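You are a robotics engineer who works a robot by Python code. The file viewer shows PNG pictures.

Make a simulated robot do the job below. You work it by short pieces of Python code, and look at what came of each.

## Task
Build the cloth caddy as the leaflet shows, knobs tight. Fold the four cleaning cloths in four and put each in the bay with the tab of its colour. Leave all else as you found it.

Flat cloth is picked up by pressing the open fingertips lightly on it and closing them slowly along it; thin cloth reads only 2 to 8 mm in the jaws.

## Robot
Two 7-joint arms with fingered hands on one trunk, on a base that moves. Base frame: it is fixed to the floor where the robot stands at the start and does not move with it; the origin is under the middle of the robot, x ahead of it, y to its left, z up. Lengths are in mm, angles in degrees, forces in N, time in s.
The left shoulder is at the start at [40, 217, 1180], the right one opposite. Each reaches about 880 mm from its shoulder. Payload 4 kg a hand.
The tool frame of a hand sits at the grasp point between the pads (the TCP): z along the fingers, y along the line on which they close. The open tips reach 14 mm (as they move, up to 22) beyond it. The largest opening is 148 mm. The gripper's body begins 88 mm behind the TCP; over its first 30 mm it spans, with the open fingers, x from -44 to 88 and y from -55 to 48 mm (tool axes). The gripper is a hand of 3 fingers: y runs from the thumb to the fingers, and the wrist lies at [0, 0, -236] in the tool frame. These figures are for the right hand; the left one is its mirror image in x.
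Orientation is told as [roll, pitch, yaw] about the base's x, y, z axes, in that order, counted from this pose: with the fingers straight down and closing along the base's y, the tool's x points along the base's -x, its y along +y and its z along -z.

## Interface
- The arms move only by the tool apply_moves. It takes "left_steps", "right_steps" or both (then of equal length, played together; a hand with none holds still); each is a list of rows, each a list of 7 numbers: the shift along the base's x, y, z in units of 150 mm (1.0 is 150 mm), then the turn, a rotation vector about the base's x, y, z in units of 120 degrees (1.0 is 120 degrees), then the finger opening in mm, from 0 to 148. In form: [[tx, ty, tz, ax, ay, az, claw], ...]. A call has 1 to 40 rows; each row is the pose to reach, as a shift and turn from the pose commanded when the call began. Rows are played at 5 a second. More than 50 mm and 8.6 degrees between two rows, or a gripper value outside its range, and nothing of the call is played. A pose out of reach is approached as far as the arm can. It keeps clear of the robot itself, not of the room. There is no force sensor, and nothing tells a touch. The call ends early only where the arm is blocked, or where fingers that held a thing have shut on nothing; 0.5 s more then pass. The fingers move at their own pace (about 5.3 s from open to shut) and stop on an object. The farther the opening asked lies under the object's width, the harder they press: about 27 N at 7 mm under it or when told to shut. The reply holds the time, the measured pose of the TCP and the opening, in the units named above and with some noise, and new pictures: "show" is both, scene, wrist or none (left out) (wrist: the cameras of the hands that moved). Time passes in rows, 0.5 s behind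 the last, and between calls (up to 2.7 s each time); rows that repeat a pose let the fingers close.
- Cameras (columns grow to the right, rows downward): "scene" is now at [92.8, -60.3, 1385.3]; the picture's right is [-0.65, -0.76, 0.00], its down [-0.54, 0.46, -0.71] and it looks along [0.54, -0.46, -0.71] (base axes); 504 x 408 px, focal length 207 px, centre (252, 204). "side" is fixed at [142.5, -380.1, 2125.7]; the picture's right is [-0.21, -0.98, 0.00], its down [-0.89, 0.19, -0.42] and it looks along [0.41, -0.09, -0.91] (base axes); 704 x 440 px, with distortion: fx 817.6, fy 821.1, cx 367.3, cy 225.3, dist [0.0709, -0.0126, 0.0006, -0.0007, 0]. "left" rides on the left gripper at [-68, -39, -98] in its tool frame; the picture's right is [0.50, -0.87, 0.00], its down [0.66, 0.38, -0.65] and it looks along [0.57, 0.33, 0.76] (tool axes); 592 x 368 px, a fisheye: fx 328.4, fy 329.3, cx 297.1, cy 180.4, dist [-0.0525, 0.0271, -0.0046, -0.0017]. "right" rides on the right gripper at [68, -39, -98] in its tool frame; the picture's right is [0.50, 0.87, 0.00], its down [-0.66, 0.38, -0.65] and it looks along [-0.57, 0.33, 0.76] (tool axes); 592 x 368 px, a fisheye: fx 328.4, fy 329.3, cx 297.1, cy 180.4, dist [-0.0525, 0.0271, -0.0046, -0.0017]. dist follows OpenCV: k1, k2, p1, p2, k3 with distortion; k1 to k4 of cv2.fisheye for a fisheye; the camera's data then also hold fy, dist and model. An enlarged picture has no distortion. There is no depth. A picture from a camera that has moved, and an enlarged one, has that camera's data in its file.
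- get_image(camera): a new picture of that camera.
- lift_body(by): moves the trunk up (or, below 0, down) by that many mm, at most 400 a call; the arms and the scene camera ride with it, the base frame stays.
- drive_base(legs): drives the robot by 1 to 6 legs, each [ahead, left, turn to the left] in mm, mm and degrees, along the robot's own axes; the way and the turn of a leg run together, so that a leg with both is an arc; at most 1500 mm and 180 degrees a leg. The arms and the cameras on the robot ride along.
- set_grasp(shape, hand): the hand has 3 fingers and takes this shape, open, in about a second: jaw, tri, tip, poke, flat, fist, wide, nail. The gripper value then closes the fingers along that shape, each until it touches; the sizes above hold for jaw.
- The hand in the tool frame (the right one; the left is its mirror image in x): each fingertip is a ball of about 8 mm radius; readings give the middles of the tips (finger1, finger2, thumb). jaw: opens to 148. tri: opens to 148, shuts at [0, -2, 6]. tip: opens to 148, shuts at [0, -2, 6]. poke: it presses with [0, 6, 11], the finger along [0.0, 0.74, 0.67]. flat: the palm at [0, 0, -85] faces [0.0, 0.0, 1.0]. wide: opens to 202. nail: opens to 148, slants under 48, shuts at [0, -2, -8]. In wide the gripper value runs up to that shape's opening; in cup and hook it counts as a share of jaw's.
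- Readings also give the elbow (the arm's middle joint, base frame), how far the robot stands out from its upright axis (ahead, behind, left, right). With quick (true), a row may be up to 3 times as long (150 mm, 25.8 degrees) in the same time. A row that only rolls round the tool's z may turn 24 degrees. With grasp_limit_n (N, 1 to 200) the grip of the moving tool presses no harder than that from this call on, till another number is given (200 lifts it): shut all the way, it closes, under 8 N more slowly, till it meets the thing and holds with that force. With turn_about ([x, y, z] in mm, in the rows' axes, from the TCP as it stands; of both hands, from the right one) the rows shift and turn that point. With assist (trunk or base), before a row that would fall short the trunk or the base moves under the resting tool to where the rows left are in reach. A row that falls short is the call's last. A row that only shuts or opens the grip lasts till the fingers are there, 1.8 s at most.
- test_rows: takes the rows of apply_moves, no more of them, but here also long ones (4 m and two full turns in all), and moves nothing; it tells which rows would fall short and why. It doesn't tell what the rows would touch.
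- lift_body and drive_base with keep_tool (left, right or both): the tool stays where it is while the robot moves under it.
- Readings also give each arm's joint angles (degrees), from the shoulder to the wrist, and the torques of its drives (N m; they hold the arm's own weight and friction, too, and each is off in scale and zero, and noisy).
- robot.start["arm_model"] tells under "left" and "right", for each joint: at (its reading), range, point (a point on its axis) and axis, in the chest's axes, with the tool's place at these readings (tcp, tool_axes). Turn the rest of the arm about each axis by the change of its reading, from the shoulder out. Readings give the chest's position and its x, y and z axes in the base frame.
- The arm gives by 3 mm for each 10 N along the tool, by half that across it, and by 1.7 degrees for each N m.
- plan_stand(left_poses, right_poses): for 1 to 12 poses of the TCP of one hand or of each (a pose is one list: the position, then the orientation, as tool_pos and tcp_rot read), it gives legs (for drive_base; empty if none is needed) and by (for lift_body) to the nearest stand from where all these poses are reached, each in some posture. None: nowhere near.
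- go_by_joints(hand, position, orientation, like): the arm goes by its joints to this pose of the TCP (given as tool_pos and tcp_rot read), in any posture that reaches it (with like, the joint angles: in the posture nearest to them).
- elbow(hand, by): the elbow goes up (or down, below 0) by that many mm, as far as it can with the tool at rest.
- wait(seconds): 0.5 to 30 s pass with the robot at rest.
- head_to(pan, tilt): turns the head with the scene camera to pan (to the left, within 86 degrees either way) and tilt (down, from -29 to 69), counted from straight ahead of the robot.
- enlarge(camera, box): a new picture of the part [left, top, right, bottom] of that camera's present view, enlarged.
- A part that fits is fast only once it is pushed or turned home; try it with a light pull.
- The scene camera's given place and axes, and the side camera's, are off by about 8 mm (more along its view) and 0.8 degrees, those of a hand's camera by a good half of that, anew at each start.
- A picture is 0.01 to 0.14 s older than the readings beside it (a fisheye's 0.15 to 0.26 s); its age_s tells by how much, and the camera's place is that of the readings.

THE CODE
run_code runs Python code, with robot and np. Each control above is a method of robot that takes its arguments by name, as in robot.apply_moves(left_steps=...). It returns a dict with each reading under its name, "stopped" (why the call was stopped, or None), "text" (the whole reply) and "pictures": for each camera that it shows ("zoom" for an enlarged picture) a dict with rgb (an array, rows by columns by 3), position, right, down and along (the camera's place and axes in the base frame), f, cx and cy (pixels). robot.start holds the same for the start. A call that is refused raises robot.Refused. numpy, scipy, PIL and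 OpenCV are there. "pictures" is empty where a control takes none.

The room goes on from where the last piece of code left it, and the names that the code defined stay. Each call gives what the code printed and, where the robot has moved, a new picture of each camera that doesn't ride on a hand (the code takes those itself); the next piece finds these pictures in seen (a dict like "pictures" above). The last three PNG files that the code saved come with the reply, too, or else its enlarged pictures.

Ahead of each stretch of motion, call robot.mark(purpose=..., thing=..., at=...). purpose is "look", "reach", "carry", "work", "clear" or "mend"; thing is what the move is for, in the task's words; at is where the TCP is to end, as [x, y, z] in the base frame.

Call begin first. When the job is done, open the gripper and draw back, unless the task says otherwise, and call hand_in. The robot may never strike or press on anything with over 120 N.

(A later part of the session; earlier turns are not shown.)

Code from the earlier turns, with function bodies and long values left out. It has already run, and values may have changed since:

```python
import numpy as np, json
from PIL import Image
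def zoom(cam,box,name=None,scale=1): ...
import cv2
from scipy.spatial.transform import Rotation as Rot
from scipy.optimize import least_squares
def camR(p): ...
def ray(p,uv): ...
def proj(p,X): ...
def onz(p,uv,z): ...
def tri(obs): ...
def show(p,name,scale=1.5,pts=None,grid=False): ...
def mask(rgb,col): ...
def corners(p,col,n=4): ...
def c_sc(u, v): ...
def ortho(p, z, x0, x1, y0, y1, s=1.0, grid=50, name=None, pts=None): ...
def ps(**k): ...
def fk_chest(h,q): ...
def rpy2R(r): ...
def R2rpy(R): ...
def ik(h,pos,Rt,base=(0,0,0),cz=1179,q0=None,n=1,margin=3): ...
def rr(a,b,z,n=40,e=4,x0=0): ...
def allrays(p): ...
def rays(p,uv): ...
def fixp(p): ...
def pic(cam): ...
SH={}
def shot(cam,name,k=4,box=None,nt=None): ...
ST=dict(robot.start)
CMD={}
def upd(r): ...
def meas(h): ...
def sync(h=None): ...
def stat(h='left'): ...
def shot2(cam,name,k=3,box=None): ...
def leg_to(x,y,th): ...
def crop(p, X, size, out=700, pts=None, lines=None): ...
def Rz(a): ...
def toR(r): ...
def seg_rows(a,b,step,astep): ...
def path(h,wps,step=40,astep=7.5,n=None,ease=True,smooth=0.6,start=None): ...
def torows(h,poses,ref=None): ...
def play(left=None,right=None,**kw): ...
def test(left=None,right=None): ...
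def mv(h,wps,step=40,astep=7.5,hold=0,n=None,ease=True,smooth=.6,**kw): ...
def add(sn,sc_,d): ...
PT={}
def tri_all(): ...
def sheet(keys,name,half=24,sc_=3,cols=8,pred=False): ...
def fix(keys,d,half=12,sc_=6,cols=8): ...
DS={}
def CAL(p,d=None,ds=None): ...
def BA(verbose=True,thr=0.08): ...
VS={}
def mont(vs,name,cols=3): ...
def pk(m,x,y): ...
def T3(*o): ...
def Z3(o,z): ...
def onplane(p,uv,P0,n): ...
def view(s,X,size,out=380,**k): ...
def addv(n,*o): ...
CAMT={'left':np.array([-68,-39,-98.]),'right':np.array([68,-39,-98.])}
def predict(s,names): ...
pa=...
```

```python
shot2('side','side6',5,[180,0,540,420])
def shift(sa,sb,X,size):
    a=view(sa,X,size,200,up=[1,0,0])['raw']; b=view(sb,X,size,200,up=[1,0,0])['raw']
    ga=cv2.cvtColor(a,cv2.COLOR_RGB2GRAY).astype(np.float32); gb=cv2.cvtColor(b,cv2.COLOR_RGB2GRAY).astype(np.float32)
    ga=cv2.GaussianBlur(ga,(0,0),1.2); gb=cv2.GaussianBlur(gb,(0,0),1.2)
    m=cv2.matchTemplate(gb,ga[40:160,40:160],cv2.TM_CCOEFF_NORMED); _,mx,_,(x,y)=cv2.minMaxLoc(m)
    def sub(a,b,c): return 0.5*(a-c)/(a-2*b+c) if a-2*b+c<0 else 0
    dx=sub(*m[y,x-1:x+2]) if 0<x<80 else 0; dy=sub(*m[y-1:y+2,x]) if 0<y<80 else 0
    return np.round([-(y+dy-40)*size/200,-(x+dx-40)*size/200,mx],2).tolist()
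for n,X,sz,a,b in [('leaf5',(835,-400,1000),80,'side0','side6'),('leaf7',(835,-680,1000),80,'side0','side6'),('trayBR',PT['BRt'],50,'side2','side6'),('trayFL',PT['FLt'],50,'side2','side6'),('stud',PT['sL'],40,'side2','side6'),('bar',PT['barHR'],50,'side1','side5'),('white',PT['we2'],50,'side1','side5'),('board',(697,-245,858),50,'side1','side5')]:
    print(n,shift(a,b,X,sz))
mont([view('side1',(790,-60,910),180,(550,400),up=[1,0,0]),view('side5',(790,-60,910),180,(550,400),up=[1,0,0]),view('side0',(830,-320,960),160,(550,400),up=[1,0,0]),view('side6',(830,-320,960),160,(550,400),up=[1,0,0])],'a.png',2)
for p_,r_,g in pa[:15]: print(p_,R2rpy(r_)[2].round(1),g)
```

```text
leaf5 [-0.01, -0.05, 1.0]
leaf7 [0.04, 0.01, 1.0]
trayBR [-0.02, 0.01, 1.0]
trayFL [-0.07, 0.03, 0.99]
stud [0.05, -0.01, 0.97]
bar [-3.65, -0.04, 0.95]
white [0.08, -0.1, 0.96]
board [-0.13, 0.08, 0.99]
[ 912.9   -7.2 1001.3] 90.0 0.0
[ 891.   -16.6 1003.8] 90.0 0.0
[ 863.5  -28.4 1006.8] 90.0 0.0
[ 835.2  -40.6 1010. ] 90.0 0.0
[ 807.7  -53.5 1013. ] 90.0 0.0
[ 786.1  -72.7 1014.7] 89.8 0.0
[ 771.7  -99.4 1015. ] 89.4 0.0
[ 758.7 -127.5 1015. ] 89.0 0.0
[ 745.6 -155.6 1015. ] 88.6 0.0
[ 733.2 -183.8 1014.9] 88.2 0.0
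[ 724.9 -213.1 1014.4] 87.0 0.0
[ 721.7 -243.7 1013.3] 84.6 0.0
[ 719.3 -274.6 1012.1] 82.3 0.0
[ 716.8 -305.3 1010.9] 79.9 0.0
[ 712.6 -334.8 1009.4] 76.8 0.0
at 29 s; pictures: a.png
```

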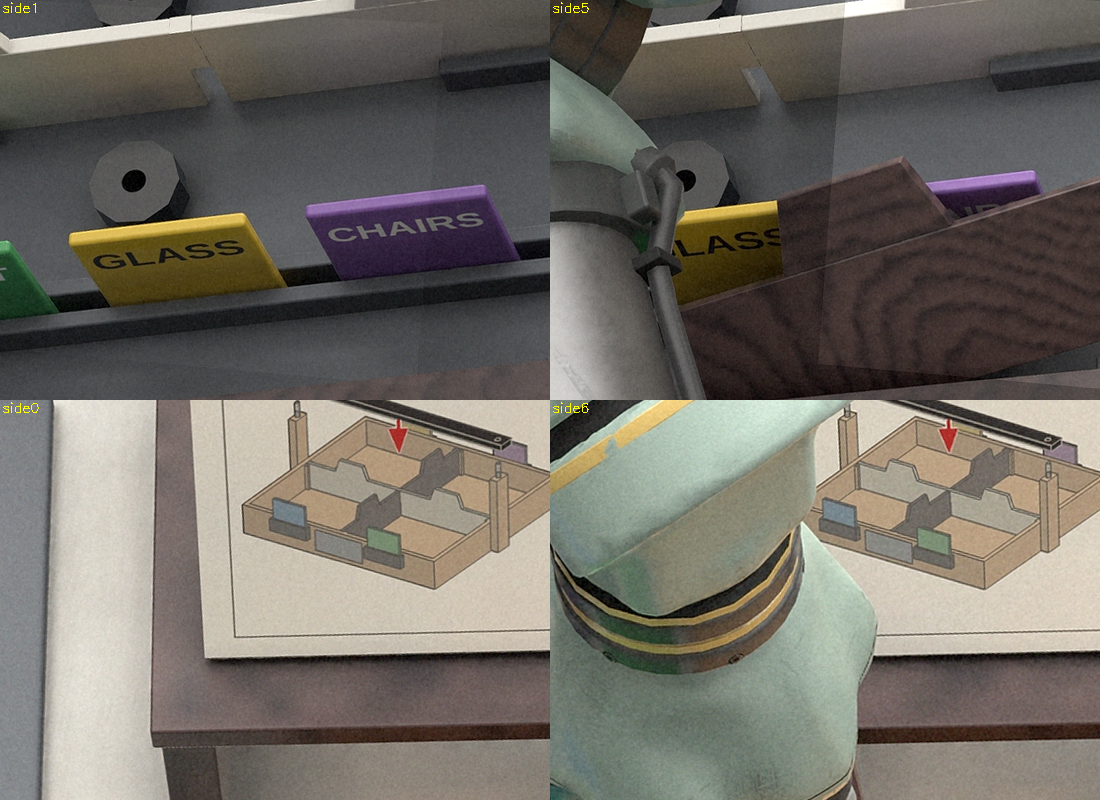

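```python
mont([view('side5',(775,-140,915),260,(1100,480),up=[1,0,0]),view('scene6',(775,-200,915),300,(1100,480))],'a.png',1)
mont([view('L9',(775,-320,925),130,550,up=[1,0,0]),view('scene6',(775,-310,925),130,550)],'b.png',2)
```

```text
at 29 s; pictures: a.png, b.png
```

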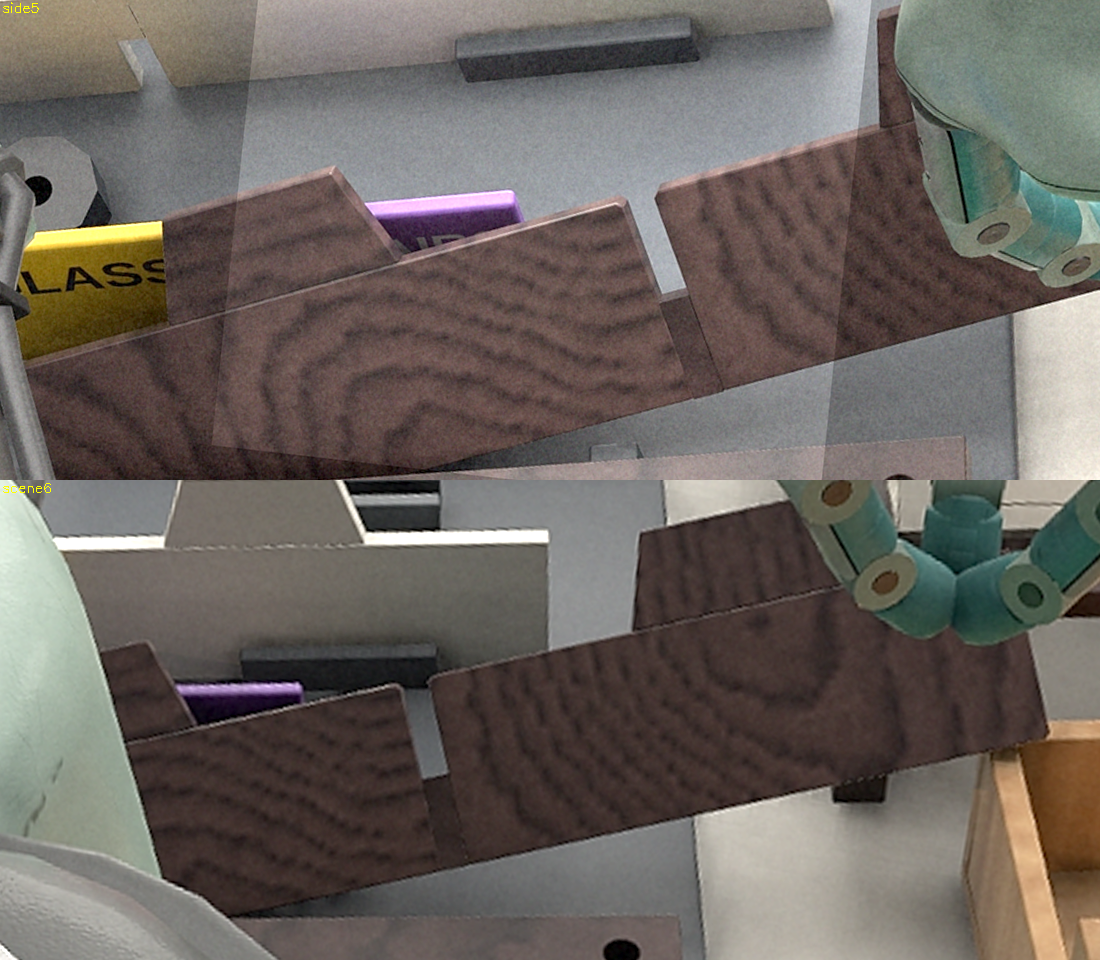

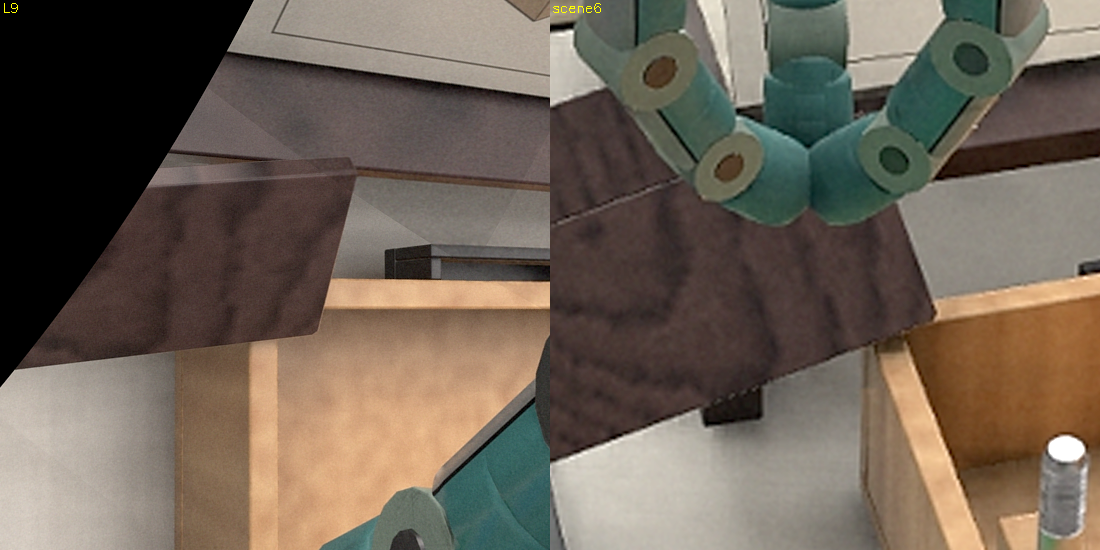

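```python
def fitpose(obs,p0,Rr0,prior=None):
    # obs: (model point, (montage,x,y)) ; gives position, rotation, residuals in mm
    rs=[ray(*pk(*o)) if isinstance(o[0],str) else ray(*o) for m,o in obs]; M=np.array([m for m,o in obs],float)
    O=np.array([r[0] for r in rs]); D=np.array([r[1] for r in rs])
    def e(x):
        X=x[:3]+M@(Rot.from_rotvec(np.radians(x[3:])).as_matrix()@Rr0).T-O; return X-D*(X*D).sum(1)[:,None]
    def f(x): return np.r_[e(x).ravel()/.4,[] if prior is None else (x-np.r_[p0,0,0,0])/np.array(prior)]
    s=least_squares(f,np.r_[p0,0,0,0.],loss='soft_l1'); sd_=np.sqrt(np.diag(np.linalg.pinv(s.jac.T@s.jac)))
    print('fit res',np.linalg.norm(e(s.x),axis=1).round(1),'sd',sd_.round(2).tolist())
    return s.x[:3],Rot.from_rotvec(np.radians(s.x[3:])).as_matrix()@Rr0
Rd0=np.array([[0,-1,0],[1,0,0],[0,0,1.]]).T
pd,Rd=fitpose([((-4.7,-3,52),('a',624,207)),((4.7,-3,52),('a',657,196)),((4.7,-3,0),('a',723,390)),((-4.7,-3,0),('a',690,399)),((-68,-3,78),('a',334,176)),((68,-3,78),('a',878,20)),
((-4.7,-3,52),('a',401,686)),((4.7,-3,52),('a',429,679)),((4.7,-3,0),('a',468,862)),((-68,-3,78),('a',149,642)),((68,-3,78),('a',641,534)),((164,-3,0),('a',1050,736)),((164,-3,52),('b',357,175)),((164,-3,0),('b',316,334))],[770,-170,890],Rd0)
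print(pd); print(Rd.round(3).T.tolist())
for m in [(-164,0,0),(-164,0,52),(164,0,0),(164,0,52),(0,0,52),(-90,0,78),(90,0,78)]: print(m,pd+Rd@m)
```

```text
fit res [1.2 0.5 1.5 0.6 0.4 0.3 1.  0.7 1.8 0.3 0.4 0.8 0.1 0.1] sd [0.55, 0.19, 0.58, 0.2, 0.6, 0.25]
[ 745.2 -174.1  887.9]
[[0.108, -0.979, 0.173], [0.75, -0.034, -0.66], [0.652, 0.201, 0.731]]
(-164, 0, 0) [727.5 -13.6 859.6]
(-164, 0, 52) [761.4  -3.1 897.6]
(164, 0, 0) [ 762.9 -334.7  916.2]
(164, 0, 52) [ 796.8 -324.3  954.2]
(0, 0, 52) [ 779.1 -163.7  925.9]
(-90, 0, 78) [786.3 -70.4 929.4]
(90, 0, 78) [ 805.8 -246.6  960.4]
at 29 s; pictures: none, as the robot has not moved
```

```python
a_,b_,c_=Rd.T
Rg=np.array([-a_,b_,-c_]).T; print(np.linalg.det(Rg),R2rpy(Rg))
Pc=pd+Rd@[20,0,33]; Tg=Pc+5*c_+3.2*b_; print(Tg)
CMD['left'][2]=0.
pa=path('left',[((745,-215,1035),0,28),((790,-175,1020),Rot.from_rotvec(-0.4*Rot.from_matrix(rpy2R([0,0,-84])@Rg.T).as_rotvec()).as_matrix()@rpy2R([0,0,-70]),28),(Tg+60*c_,Rg,28)],step=30,astep=8)
print(len(pa)); test(left=pa+[[Tg,Rg,28]])
base=ST['robot x, y, heading']; q=ST['left_joint angles']
for p_,r_,g in pa[::3]+[[Tg,Rg,28]]:
    e,q,el=ik('left',p_,r_,base,1179,q0=q); print(p_,round(e,1),q.round(0),el.round(0))
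Image.new('RGB',(8,8)).save('t.png')
```

```text
1.0 [-42.1  -9.9 -83.7]
[ 774.5 -186.2  917. ]
25
test: left hand would fall short: row 24, 25, 26 (row 24: joint 7 at its end (1 is at the shoulder); short by 13.0 mm and 8.0 degrees; another posture of the arm reaches the last pose; with assist the robot looks for a place from which the rows are in reach)
left fingertips at the last pose, as now bent (base frame): [[774.0, -194.0, 911.0], [773.0, -183.0, 908.0], [765.0, -187.0, 918.0]]
[ 718.5 -291.7 1012.9] 0.0 [  95.   96.  -80.  119. -130.  130.   40.] [ 730.  -22. 1183.]
[ 725.9 -270.1 1019.1] 0.0 [  92.   99.  -77.  120. -130.  131.   13.] [ 722.   -1. 1185.]
[ 734.1 -246.6 1025.9] 0.0 [  88.  103.  -72.  119. -129.  131.  -14.] [ 713.   22. 1190.]
[ 742.2 -223.2 1032.6] 0.0 [  82.  107.  -67.  119. -127.  129.  -41.] [ 701.   45. 1201.]
[ 754.5 -206.6 1031.8] 0.0 [  73.  113.  -63.  115. -116.  117.  -65.] [ 685.   69. 1225.]
[ 769.  -193.7 1027. ] 0.0 [  68.  115.  -64.  108. -106.  110.  -94.] [ 676.   78. 1240.]
[ 783.5 -180.8 1022.1] 0.0 [  61.  116.  -64.   99.  -99.  109. -126.] [ 678.   71. 1254.]
[ 800.2 -174.6  994.5] 0.0 [  60.  110.  -71.   82.  -91.  114. -160.] [ 697.   45. 1236.]
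[ 813.7 -174.1  960.9] 36.6 [  77.  106.  -89.   75.  -90.  118. -169.] [ 706.   37. 1195.]
[ 774.5 -186.2  917. ] 16.0 [  94.  106. -108.   79.  -90.  115. -169.] [ 706.   37. 1165.]
at 29 s; pictures: scene, side, t.png
```

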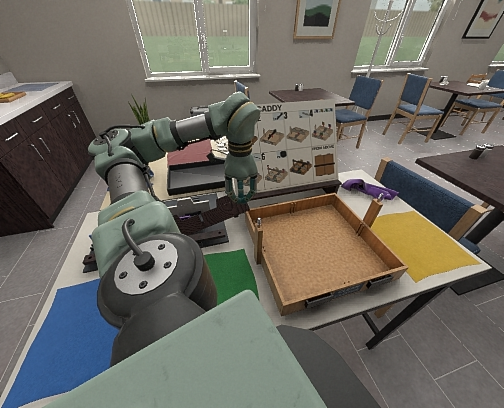

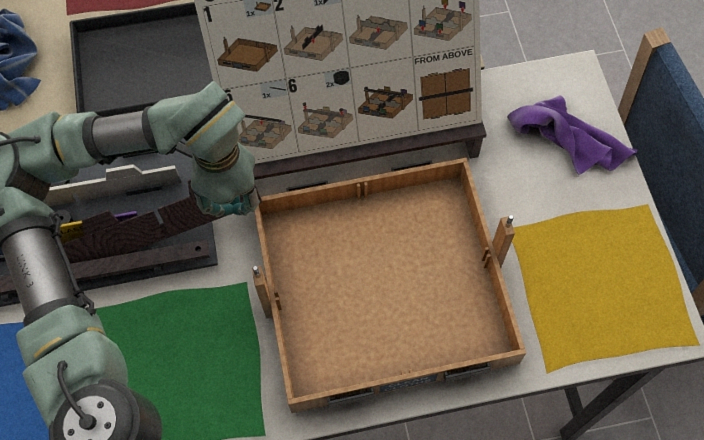

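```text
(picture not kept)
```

```python
al=np.radians(8); b2=b_*np.cos(al)+c_*np.sin(al); c2=c_*np.cos(al)-b_*np.sin(al)
Rg=np.array([a_,-b2,-c2]).T; print(np.linalg.det(Rg),R2rpy(Rg))
Tg=Pc+5*c2-3.2*b2; print(Tg,'cam',Tg+Rg@CAMT['left'])
robot.mark(purpose='mend',thing='dark divider',at=Tg.tolist())
pa=path('left',[((770,-200,1010),None,28),(Tg+50*c2,Rg,28)],step=25,astep=6)
pa=path('left',[(Tg+50*c2+[0,0,15],Rg,28),(Tg+45*c2,Rg,28)],step=20,astep=6); pa=[[p,r_,28.] for p,r_,g in pa]
print([ (p.round(0).tolist()) for p,r_,g in pa])
e,q,el=ik('left',Tg,Rg,base,1179,q0=ST['left_joint angles']); print(e,q,el)
Image.new('RGB',(8,8)).save('t.png')
```

```text
1.0000000000000002 [34.1  9.9 96.3]
[ 768.9 -186.   921.3] cam [847.1 -99.7 968. ]
[[721.0, -289.0, 1010.0], [729.0, -278.0, 1007.0], [738.0, -264.0, 1003.0], [747.0, -249.0, 999.0], [757.0, -235.0, 994.0], [767.0, -220.0, 990.0], [776.0, -206.0, 986.0], [786.0, -191.0, 981.0], [793.0, -180.0, 975.0], [794.0, -177.0, 965.0], [793.0, -177.0, 958.0]]
0.0006481515829370547 [  95.2  108.5 -105.1   83.8  -94.9  113.2   13.8] [ 697.6   52.  1162.8]
at 29 s; pictures: t.png
```

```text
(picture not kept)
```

```python
play(left=pa); stat()
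shot2('left','L10',3)
def divlines(p,Rm,Lh=164):
    o=[(-Lh,0),(Lh,0),(Lh,52),(120,52),(112,78),(68,78),(60,52),(4.7,52),(4.7,25),(-4.7,25),(-4.7,52),(-60,52),(-68,78),(-112,78),(-120,52),(-Lh,52),(-Lh,0)]
    out=[]
    for b in (-3,3):
        q=np.array([(a,b,c) for a,c in o],float); t=np.linspace(0,len(q)-1,(len(q)-1)*12+1)
        q=np.c_[[np.interp(t,np.arange(len(q)),q[:,i]) for i in range(3)]].T; out.append(p+q@Rm.T)
    return out
def full(s,name,lines=None,pts=None,W=1184):
    p=CAL(SH[s]) if isinstance(s,str) else s; k=W/p['rgb'].shape[1]; im=cv2.resize(p['rgb'],None,fx=k,fy=k,interpolation=cv2.INTER_AREA if k<1 else cv2.INTER_CUBIC)
    im=np.clip(255*(im/max(np.percentile(im,99),40)*.9)**.8,0,255).astype(np.uint8)
    for ln in lines or []:
        pp=(proj(p,ln)+.5)*k-.5; cv2.polylines(im,[np.round(pp*16).astype(np.int32)],False,(0,255,255),1,cv2.LINE_AA,4)
    if pts is not None:
        for u,v in (proj(p,pts)+.5)*k-.5: cv2.drawMarker(im,(int(round(u)),int(round(v))),(255,0,0),cv2.MARKER_CROSS,9,1)
    Image.fromarray(im).save(name)
    q=dict(p); q['f']=p['f']*k; q['fy']=p.get('fy',p['f'])*k; q['cx']=(p['cx']+.5)*k-.5; q['cy']=(p['cy']+.5)*k-.5; q['rgb']=im; q['par']=p; q['src']=s
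    VS[name[0]]=([q],1,im.shape[1],im.shape[0])
full('L10','a.png',divlines(pd,Rd),[Pc])
```

```text
left t 31.9 pos [793.6, -177.6, 957.9] rot [34.4, 10.0, 96.4] w 27.8 q [90.6, 107.6, -94.5, 77.8, -100.8, 125.4, 5.8] stopped None
at 32 s; pictures: scene, side, a.png
```

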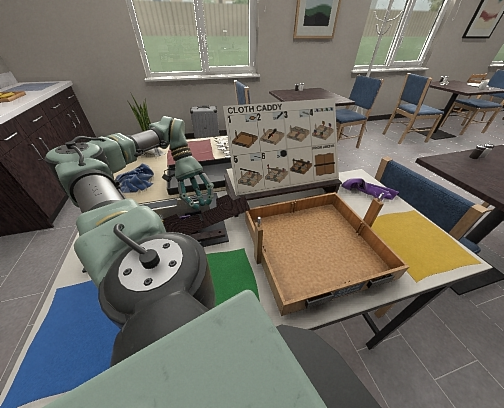

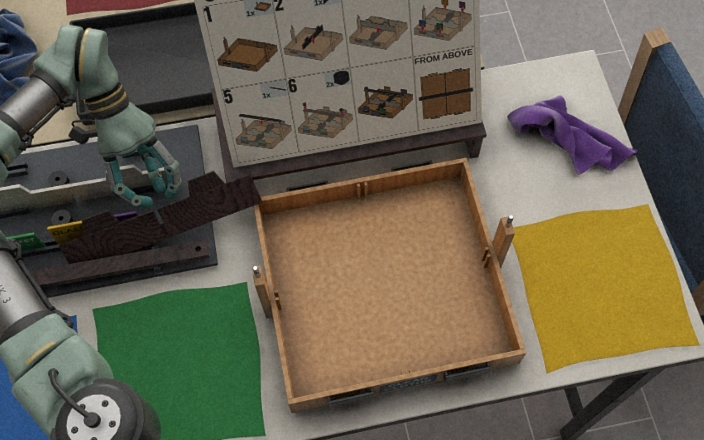

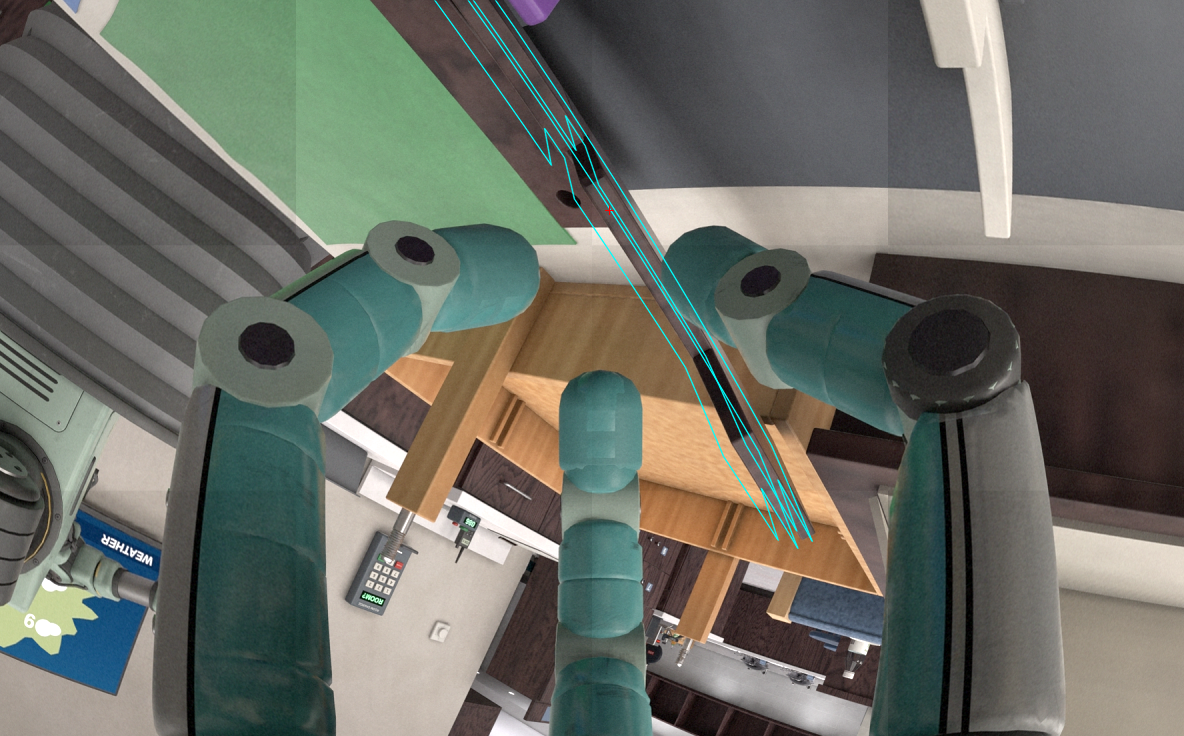

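```python
shot2('side','side7',5,[20,130,290,300]); shot2('scene','scene7',5,[150,170,270,250])
ln=divlines(pd,Rd)
mont([view('side7',(775,-170,915),360,(1100,420),up=[1,0,0],lines=ln),view('scene7',(775,-200,915),330,(1100,420),lines=ln)],'a.png',1)
mont([view('L10',pd+Rd@[0,0,45],60,550,lines=ln),view('L10',pd+Rd@[110,0,65],70,550,lines=ln)],'b.png',2)
```

```text
at 32 s; pictures: a.png, b.png
```

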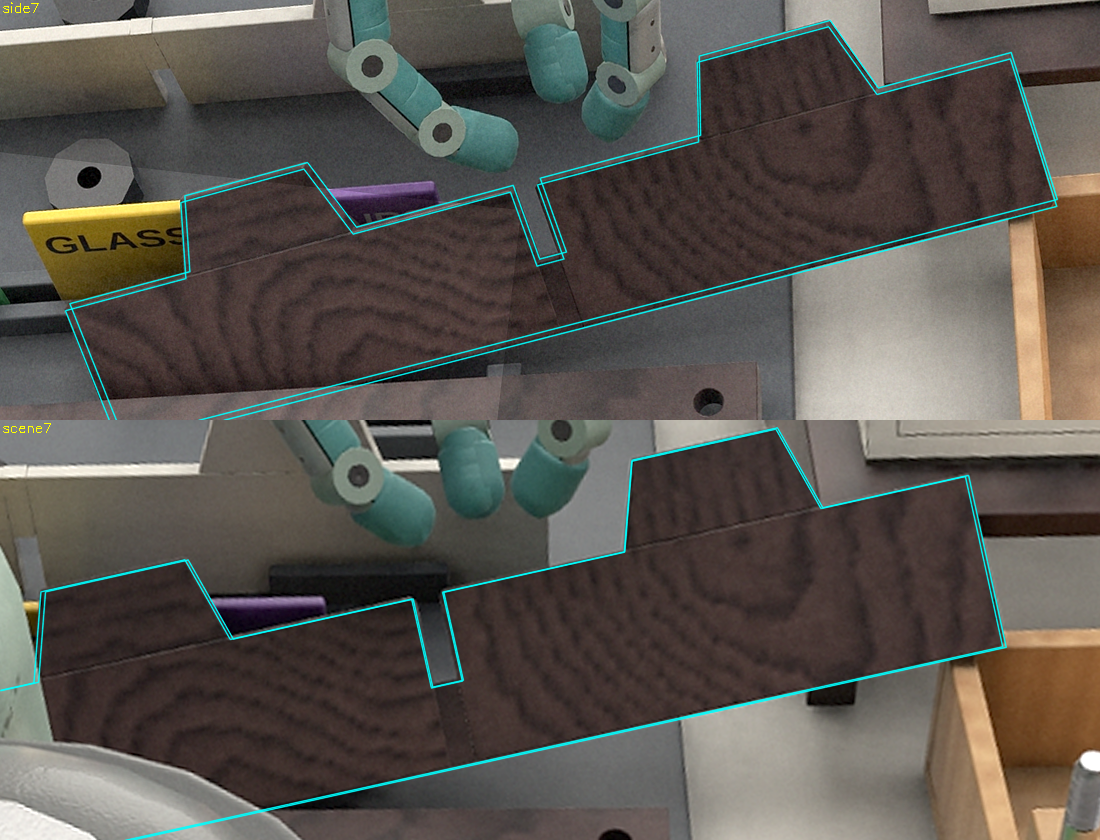

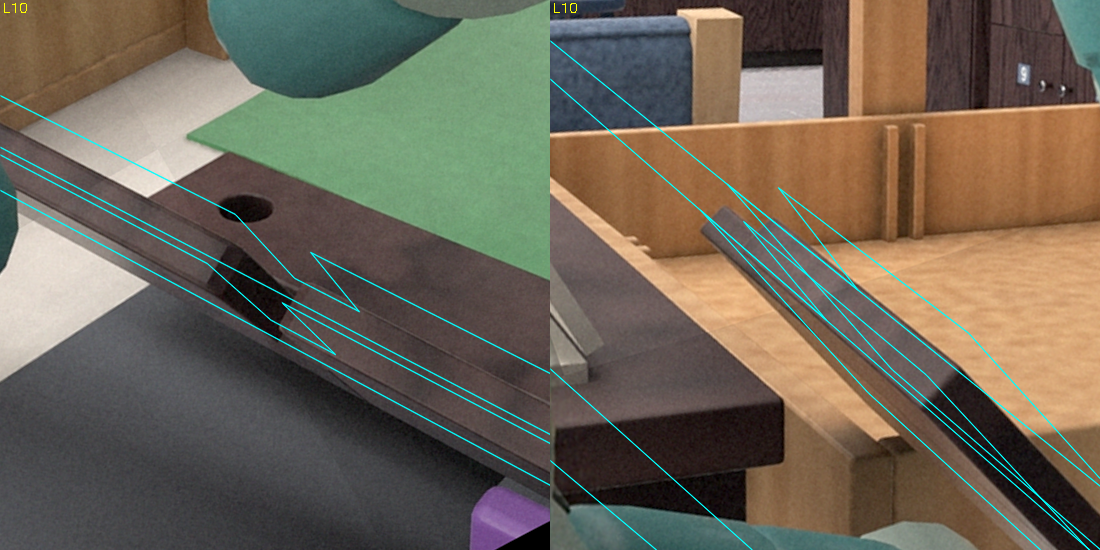

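```python
pd,Rd=fitpose([((4.7,-3,52),('b',234,242)),((4.7,3,52),('b',206,278)),((-4.7,-3,52),('b',304,291)),((-4.7,3,52),('b',274,334)),((68,-3,78),('b',961,367)),((68,3,78),('b',921,409)),((164,-3,52),('b',722,206)),((164,3,52),('b',700,231)),
((4.7,-3,52),('a',541,188)),((68,-3,78),('a',699,65)),((164,-3,52),('a',1011,62)),((164,-3,0),('a',1055,203)),((-164,-3,52),('a',68,312)),((-68,-3,78),('a',306,172)),
((4.7,-3,52),('a',444,593)),((68,-3,78),('a',632,462)),((164,-3,52),('a',968,477)),((164,-3,0),('a',1005,646)),((-68,-3,78),('a',186,561))],pd,Rd)
print(pd,Rd.round(3).T.tolist())
a_,b_,c_=Rd.T; Pc=pd+Rd@[20,0,33]; Tg=Pc+5*c2-3.2*b2; print(Pc,Tg,np.degrees(np.arccos(c_@c2)))
```

```text
fit res [0.5 1.5 1.1 0.4 0.6 0.7 0.6 1.1 0.8 0.4 0.6 1.3 0.1 0.3 1.4 1.1 1.2 1.8 1.3] sd [0.78, 0.17, 0.62, 0.19, 0.9, 0.2]
[ 746.6 -174.3  884.4] [[0.109, -0.979, 0.173], [0.758, -0.031, -0.652], [0.644, 0.202, 0.738]]
[ 770.  -187.2  912.2] [ 770.  -186.2  918.1] 7.364020797750254
at 32 s; pictures: none, as the robot has not moved
```

```python
mv('left',[(Tg+24*c2+2*b2,Rg,28),(Tg,Rg,28)],step=12)
mv('left',[(None,None,0)],n=1,hold=2,grasp_limit_n=18); print(ST['left_fingertips'])
shot2('left','L11',3); full('L11','a.png')
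```

```text
left t 33.7 pos [770.2, -186.8, 918.1] rot [34.3, 10.1, 96.3] w 27.8 q [97.5, 109.1, -105.8, 84.0, -96.1, 114.6, 13.5] stopped None
left t 35.6 pos [770.2, -186.9, 918.3] rot [34.4, 10.1, 96.3] w 5.8 q [97.5, 109.0, -105.8, 84.0, -96.1, 114.7, 13.5] stopped None
[[-4.1, 5.7, 5.6], [7.2, 6.3, 3.9], [-0.1, -10.9, 5.8]]
at 36 s; pictures: scene, side, a.png
```

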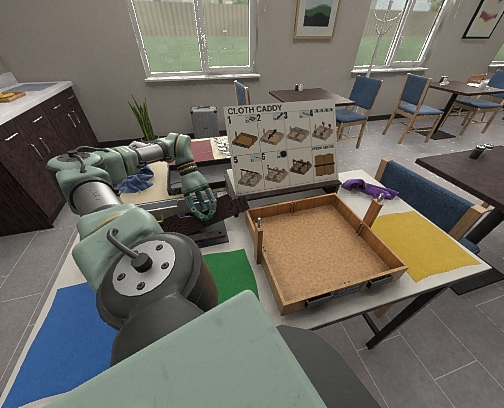

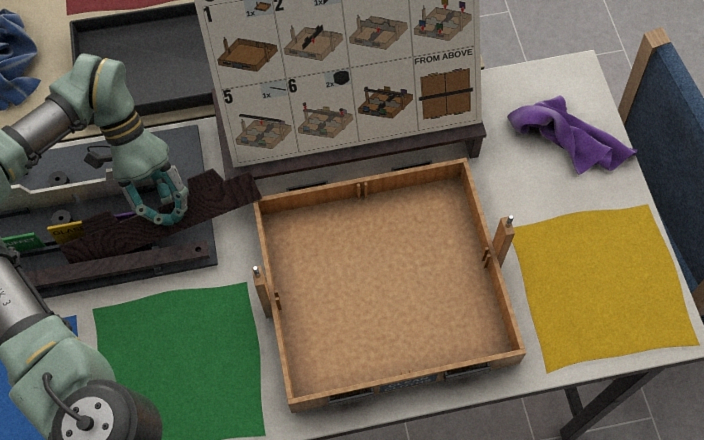

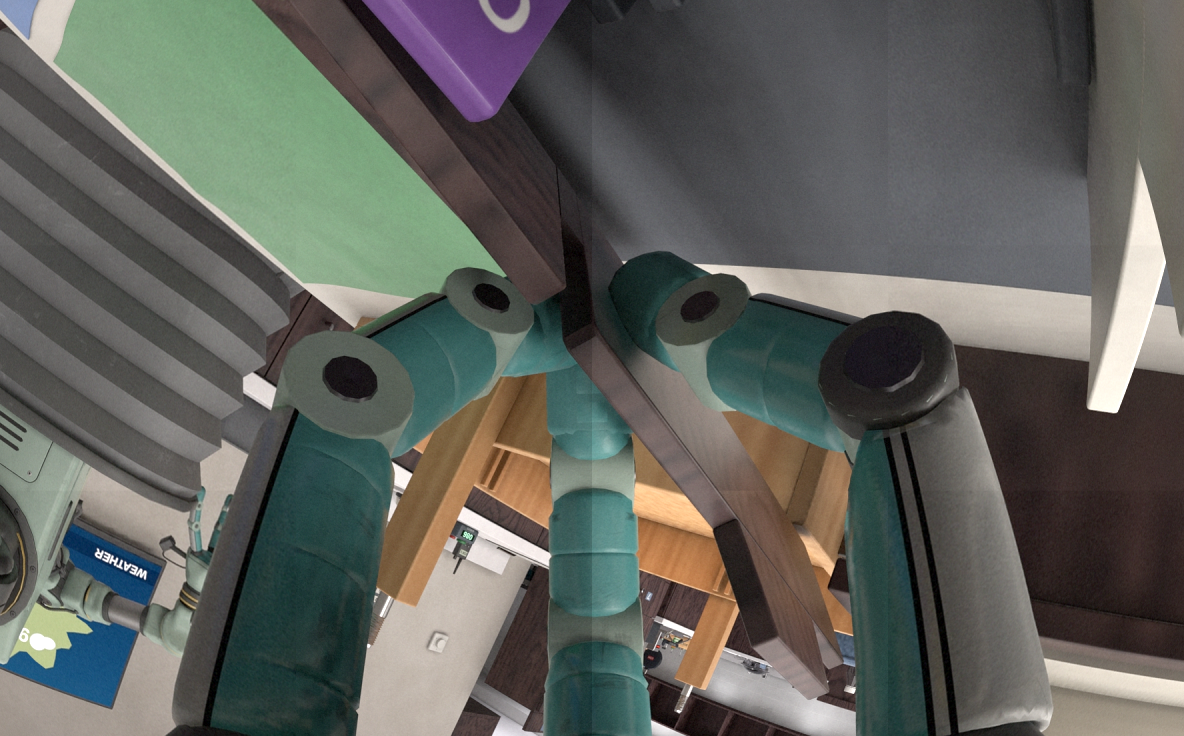

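```python
mv('left',[(Tg+18*c2,None,None,8),((772,-182,970),None,None,12),((730,-215,1005),88,None,14)],astep=5); print(ST['left_fingertips'])
shot2('left','L12',3); full('L12','a.png')
```

```text
left t 39.1 pos [730.2, -215.3, 1004.8] rot [0.1, -0.1, 88.0] w 5.8 q [89.4, 109.5, -75.8, 123.4, -126.8, 126.3, 42.5] stopped None
[[-4.1, 5.7, 5.6], [7.2, 6.3, 3.9], [-0.1, -10.9, 5.8]]
at 39 s; pictures: scene, side, a.png
```

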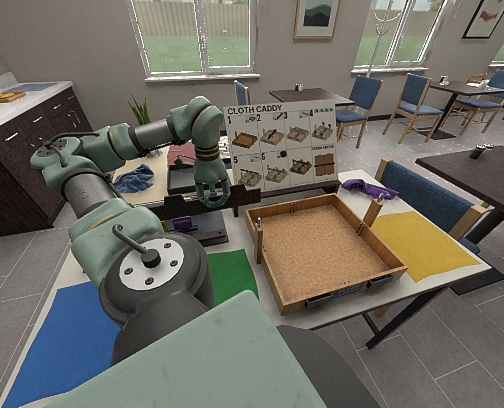

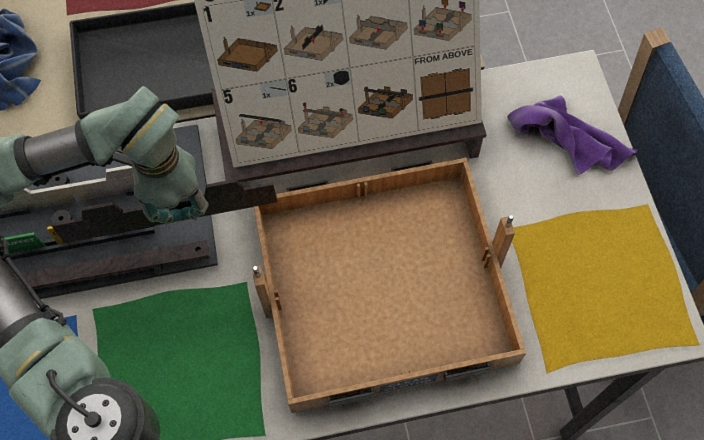

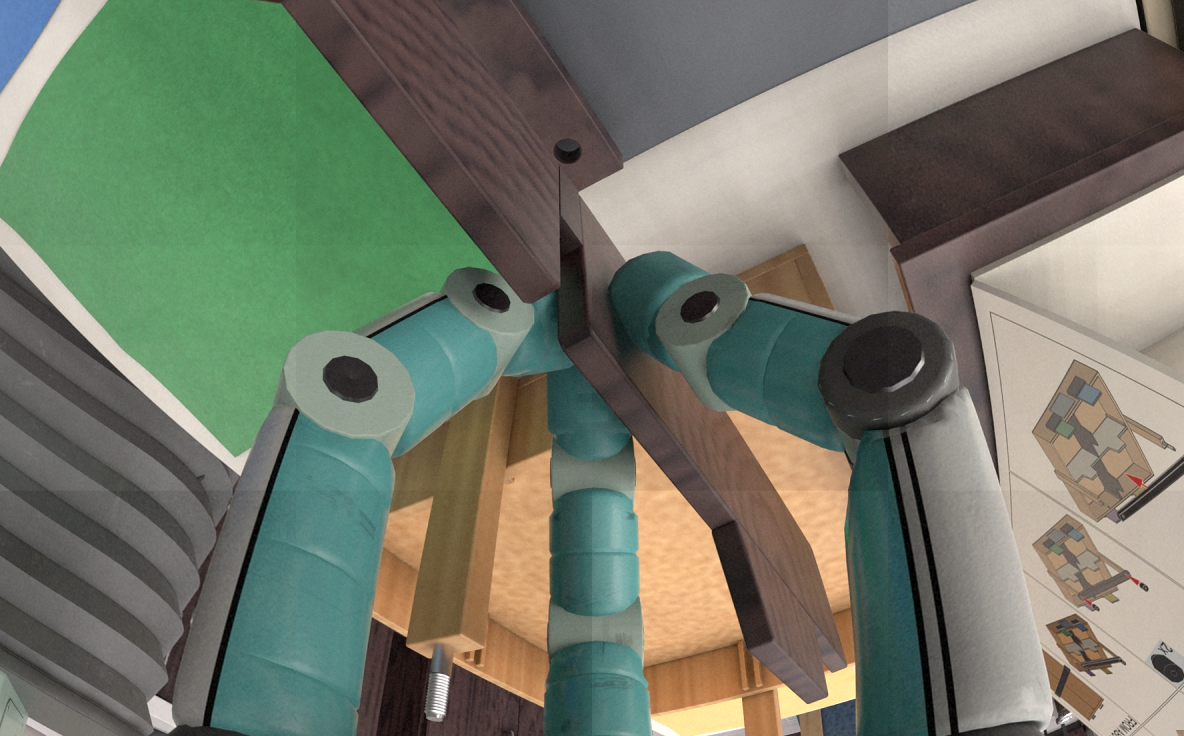

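```python
robot.mark(purpose='carry',thing='dark divider',at=[583,-499.3,898])
mv('left',[((700,-350,1002),80,None),((662,-450,995),54,None),((612,-492,982),20,None),((583,-499.3,962),0.35,None)],step=20,astep=5); print(ST['left_fingertips'])
shot2('left','L13',3); shot2('side','side8',5,[300,140,460,420]); shot2('scene','scene8',5,[240,170,420,320])
pd=np.array([602.8,-502.8,924.]); Rd=Rz(.35)@np.array([[-1,0,0],[0,-1,0],[0,0,1.]]).T; ln=divlines(pd,Rd)
mont([view('side8',(440,-504,935),110,lines=ln),view('scene8',(440,-504,935),110,lines=ln),view('L13',(440,-504,935),110,lines=ln),view('side8',(765,-502,935),110,lines=ln),view('scene8',(765,-502,935),110,lines=ln),view('L13',(600,-502,955),80,lines=ln)],'b.png',3)
```

```text
left t 45.6 pos [583.3, -499.6, 961.4] rot [-0.1, 0.1, 0.4] w 5.8 q [90.5, 58.9, -86.2, 110.9, -126.3, 114.7, -1.1] stopped None
[[-4.1, 5.7, 5.6], [7.2, 6.3, 3.9], [-0.1, -10.9, 5.8]]
at 46 s; pictures: scene, side, b.png
```

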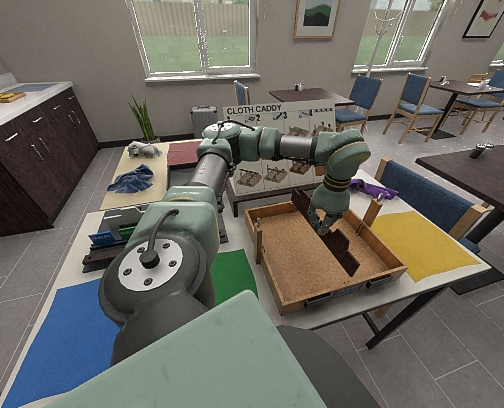

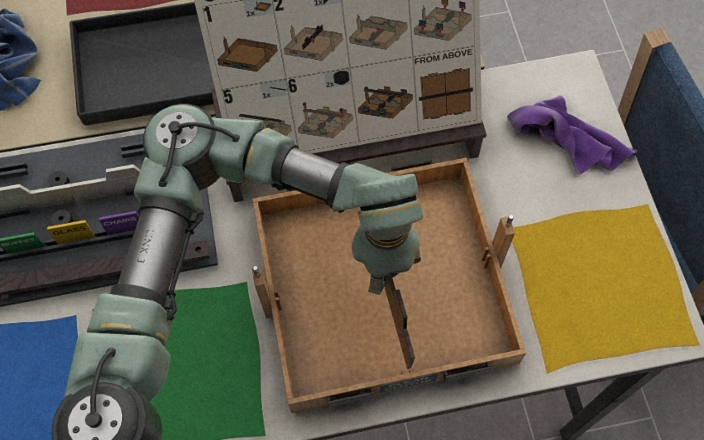

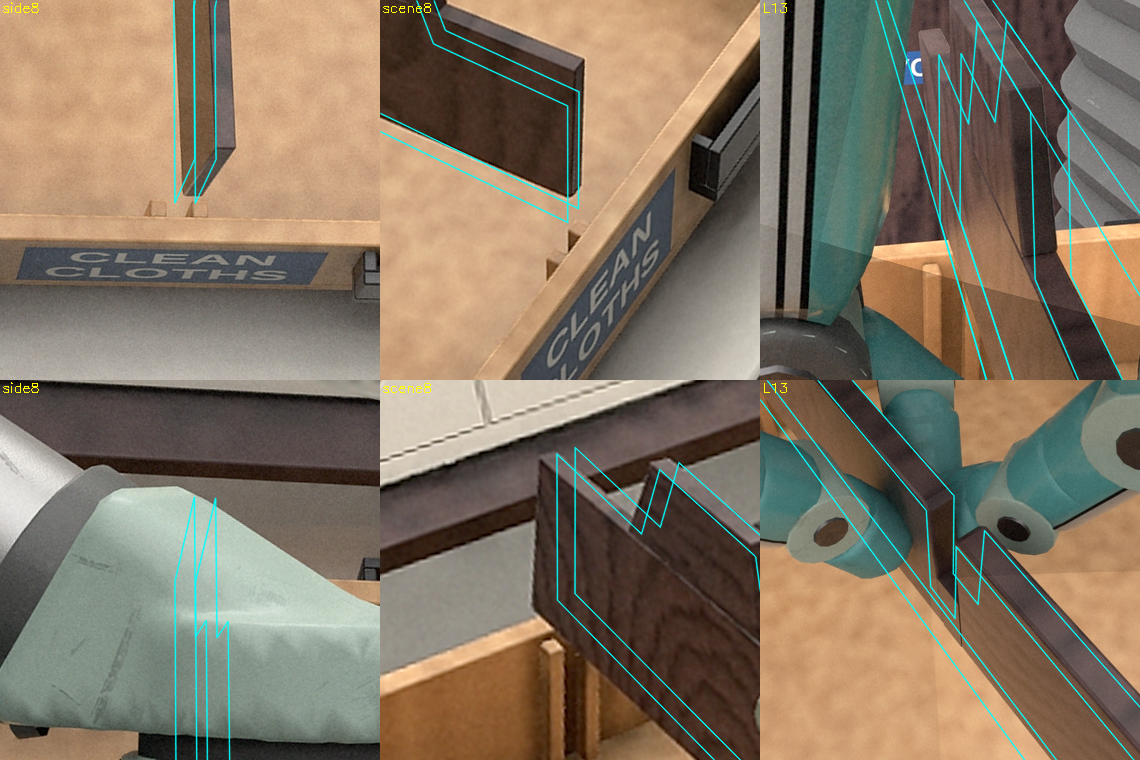

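```python
def match(a,b,m=40):
    ga=cv2.GaussianBlur(cv2.cvtColor(a,cv2.COLOR_RGB2GRAY).astype(np.float32),(0,0),1.2); gb=cv2.GaussianBlur(cv2.cvtColor(b,cv2.COLOR_RGB2GRAY).astype(np.float32),(0,0),1.2)
    r=cv2.matchTemplate(gb,ga[m:-m,m:-m],cv2.TM_CCOEFF_NORMED); _,mx,_,(x,y)=cv2.minMaxLoc(r)
    sub=lambda a,b,c: 0.5*(a-c)/(a-2*b+c) if a-2*b+c<0 else 0
    dx=sub(*r[y,x-1:x+2]) if 0<x<2*m else 0; dy=sub(*r[y-1:y+2,x]) if 0<y<2*m else 0
    return np.array([x+dx-m,y+dy-m]),mx
def register(s,ref,Xs,size=40,minc=.85):
    """per-shot correction of s so that it agrees with ref at the 3D points Xs"""
    DS.pop(s,None); obs=[]
    for X in Xs:
        X=PT[X] if isinstance(X,str) else np.array(X,float)
        a=view(ref,X,size,140,up=[1,0,0],gain=False); b=view(s,X,size,140,up=[1,0,0],gain=False)
        if a['raw'].std()<2 or b['raw'].std()<2: continue
        d,c=match(a['raw'],b['raw'],30)
        if c>minc: obs.append((X,proj(b['par'],b['position']+100*rays(b,np.array([b['cx'],b['cy']])+d))[0]))
    return resect(s,obs)
def resect(s,obs,sp=(.6,.1)):
    X=np.array([o[0] for o in obs]); UV=np.array([o[1] for o in obs])
    def e(x):
        p=CAL(SH[s],ds=x); D=rays(p,UV); V=X-p['position']; return V-D*(V*D).sum(1)[:,None]
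    r=least_squares(lambda x:np.r_[e(x).ravel()/.25,x[:3]/sp[0],x[3:]/sp[1]],np.zeros(6),loss='soft_l1'); DS[s]=r.x
    print(s,'reg',len(obs),r.x.round(2).tolist(),'res',np.linalg.norm(e(r.x),axis=1).round(1))
TRAYPTS=['FLt','FRt','BLt','BRt','sL','sR','hB1','hB2','hG2','Rf','B1','pLbl']
register('scene8','scene3',TRAYPTS)
mont([view('side8',(440,-507,950),50),view('scene8',(440,-505,952),80),view('L13',(455,-505,985),60),view('scene8',(765,-500,945),80),view('L13',(602,-502,965),45),view('side8',(500,-507,1000),90)],'b.png',3)
```

```text
scene8 reg 10 [0.15, 0.18, -0.02, -0.06, 0.01, 0.04] res [0.1 0.1 0.1 0.1 0.2 0.  0.  0.1 0.1 0.2]
at 46 s; pictures: b.png
```

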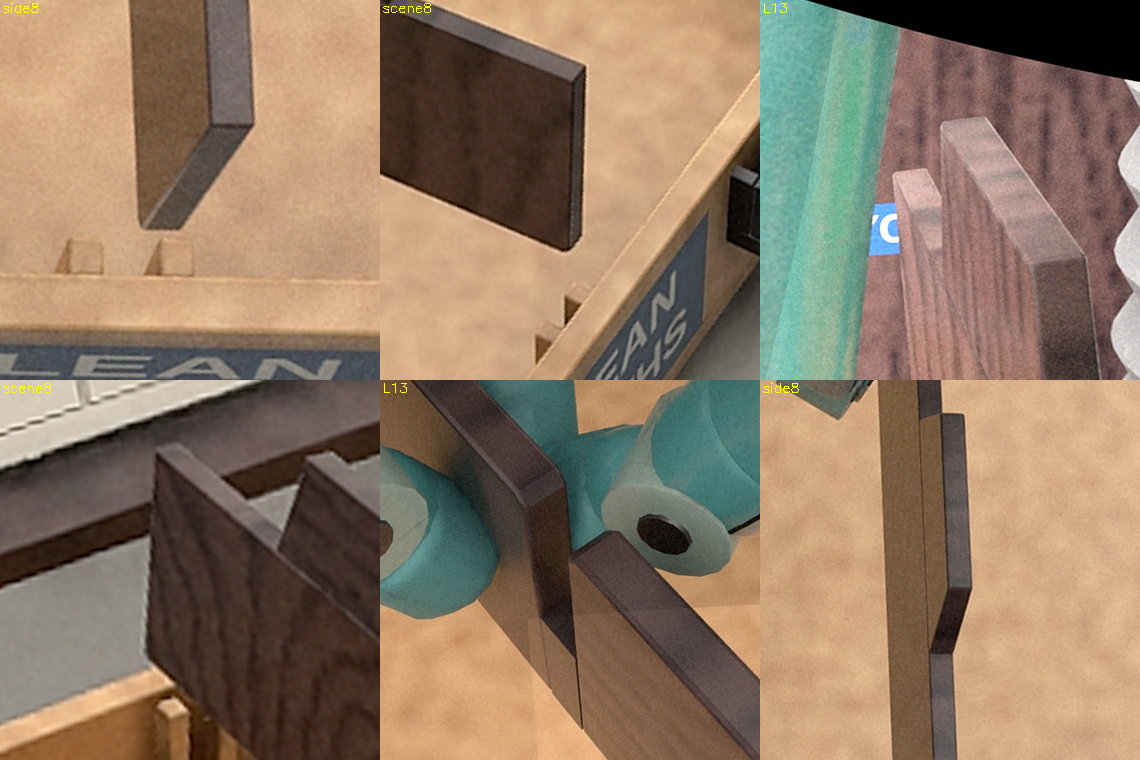

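```python
def dobs(Lh=164,H=52,t=2.9,E=78,e1=68,e2=112):
    return [((Lh,-t,H),('b',211,125)),((Lh,t,H),('b',254,124)),((Lh,-t,0),('b',139,229)),((Lh,t,0),('b',181,228)),
((Lh,-t,H),('b',570,82)),((Lh,t,H),('b',586,66)),((Lh,-t,0),('b',567,252)),
((Lh,t,H),('b',893,172)),((Lh,-t,H),('b',925,169)),((e2,t,E),('b',941,124)),((e2,-t,E),('b',986,117)),((e1,t,E),('b',1031,263)),((e1,-t,E),('b',1086,256)),
((-Lh,-t,H),('b',156,449)),((-Lh,t,H),('b',177,442)),((-Lh,-t,0),('b',145,657)),((-e2,-t,E),('b',307,457)),((-e2,t,E),('b',330,451)),
((4.7,t,H),('b',527,502)),((4.7,-t,H),('b',566,477)),((-4.7,t,H),('b',572,555)),((-4.7,-t,H),('b',612,529)),((-4.7,t,0),('b',582,728)),
((e1,-t,E),('b',941,414)),((e1,t,E),('b',964,414)),((e2,-t,E),('b',948,589)),((e2,t,E),('b',972,588))]
for Lh in (164,163):
    p1,R1=fitpose(dobs(Lh),pd,Rd); print(p1,Rot.from_matrix(R1@Rd.T).as_rotvec(degrees=True).round(2).tolist())
    print([ (p1+R1@m).round(1).tolist() for m in [(Lh,0,0),(-Lh,0,0),(Lh,0,52),(-Lh,0,52)]])
print((PT['F1']+PT['F2'])/2,(PT['B1']+PT['B2'])/2)
print(T3(('b',211,125),('b',570,82),('b',925,169)),T3(('b',139,229),('b',567,252)))
```

```text
fit res [0.6 0.7 0.5 0.7 0.6 0.3 1.3 0.4 0.3 0.4 0.3 0.3 0.6 0.1 0.5 0.2 0.5 0.6 0.6 1.  0.8 1.3 1.9 0.7 0.8 0.7 0.6] sd [0.13, 0.31, 0.15, 0.3, 0.07, 0.06]
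[ 603.  -499.4  927.8] [3.97, 1.36, 1.82]
[[439.2, -505.8, 931.4], [766.9, -493.1, 924.1], [440.5, -509.3, 983.3], [768.1, -496.7, 976.0]]
fit res [0.9 1.  1.  0.9 0.4 0.5 1.1 0.9 0.7 0.3 0.2 0.3 0.6 0.4 0.8 0.4 0.4 0.4 1.1 1.4 0.8 1.5 1.7 0.4 0.6 0.6 0.8] sd [0.15, 0.35, 0.17, 0.32, 0.08, 0.07]
[ 602.8 -499.3  928. ] [3.96, 1.19, 1.95]
[[440.0, -505.9, 931.1], [765.6, -492.6, 924.9], [441.1, -509.5, 983.0], [766.8, -496.2, 976.7]]
[ 440.1 -503.7  909.1] [ 764.8 -501.9  909.7]
(array([ 440.5, -506.4,  983.7]), [0.6, 0.4, 0.4]) (array([ 438.4, -501.9,  935.1]), [0.3, 0.3])
at 46 s; pictures: none, as the robot has not moved
```

```python
p1,R1=fitpose(dobs(164),pd,Rd)
def retarget(h,pc,Rc,pt,Rt):
    # hand pose that brings a held thing from (pc,Rc) to (pt,Rt)
    dR=Rt@Rc.T; return pt+dR@(CMD[h][0]-pc), dR@CMD[h][1]
Rd=Rz(.32)@np.array([[-1,0,0],[0,-1,0],[0,0,1.]]).T; pd=np.array([602.5,-502.8,916.5])
P,Rn=retarget('left',p1,R1,pd,Rd); print(P,R2rpy(Rn))
mv('left',[(P,Rn,None)],n=4)
def trayshots(i,sb,cb):
    shot2('left','L%d'%i,3); shot2('side','sd%d'%i,5,sb); shot2('scene','sc%d'%i,5,cb); register('sc%d'%i,'scene3',TRAYPTS)
trayshots(14,[300,140,460,420],[240,170,420,320]); ln=divlines(pd,Rd)
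mont([view('sd14',(440,-504,920),45,lines=ln),view('sc14',(440,-504,920),60,lines=ln),view('L14',(440,-504,940),90,lines=ln),view('sc14',(765,-502,920),50,lines=ln),view('L14',(602,-502,955),45,lines=ln),view('sc14',(765,-502,950),90,lines=ln)],'b.png',3)
```

```text
fit res [0.6 0.7 0.5 0.7 0.6 0.3 1.3 0.4 0.3 0.4 0.3 0.3 0.6 0.1 0.5 0.2 0.5 0.6 0.6 1.  0.8 1.3 1.9 0.7 0.8 0.7 0.6] sd [0.13, 0.31, 0.15, 0.3, 0.07, 0.06]
[ 581.7 -499.7  950.1] [-4.  -1.4 -1.5]
left t 46.9 pos [581.8, -499.6, 950.0] rot [-3.9, -1.4, -1.4] w 5.8 q [88.3, 60.5, -85.4, 115.0, -128.9, 110.6, 1.7] stopped None
sc14 reg 10 [0.13, 0.25, 0.03, -0.05, 0.01, 0.04] res [0.  0.1 0.1 0.  0.2 0.1 0.  0.1 0.1 0.2]
at 47 s; pictures: scene, side, b.png
```

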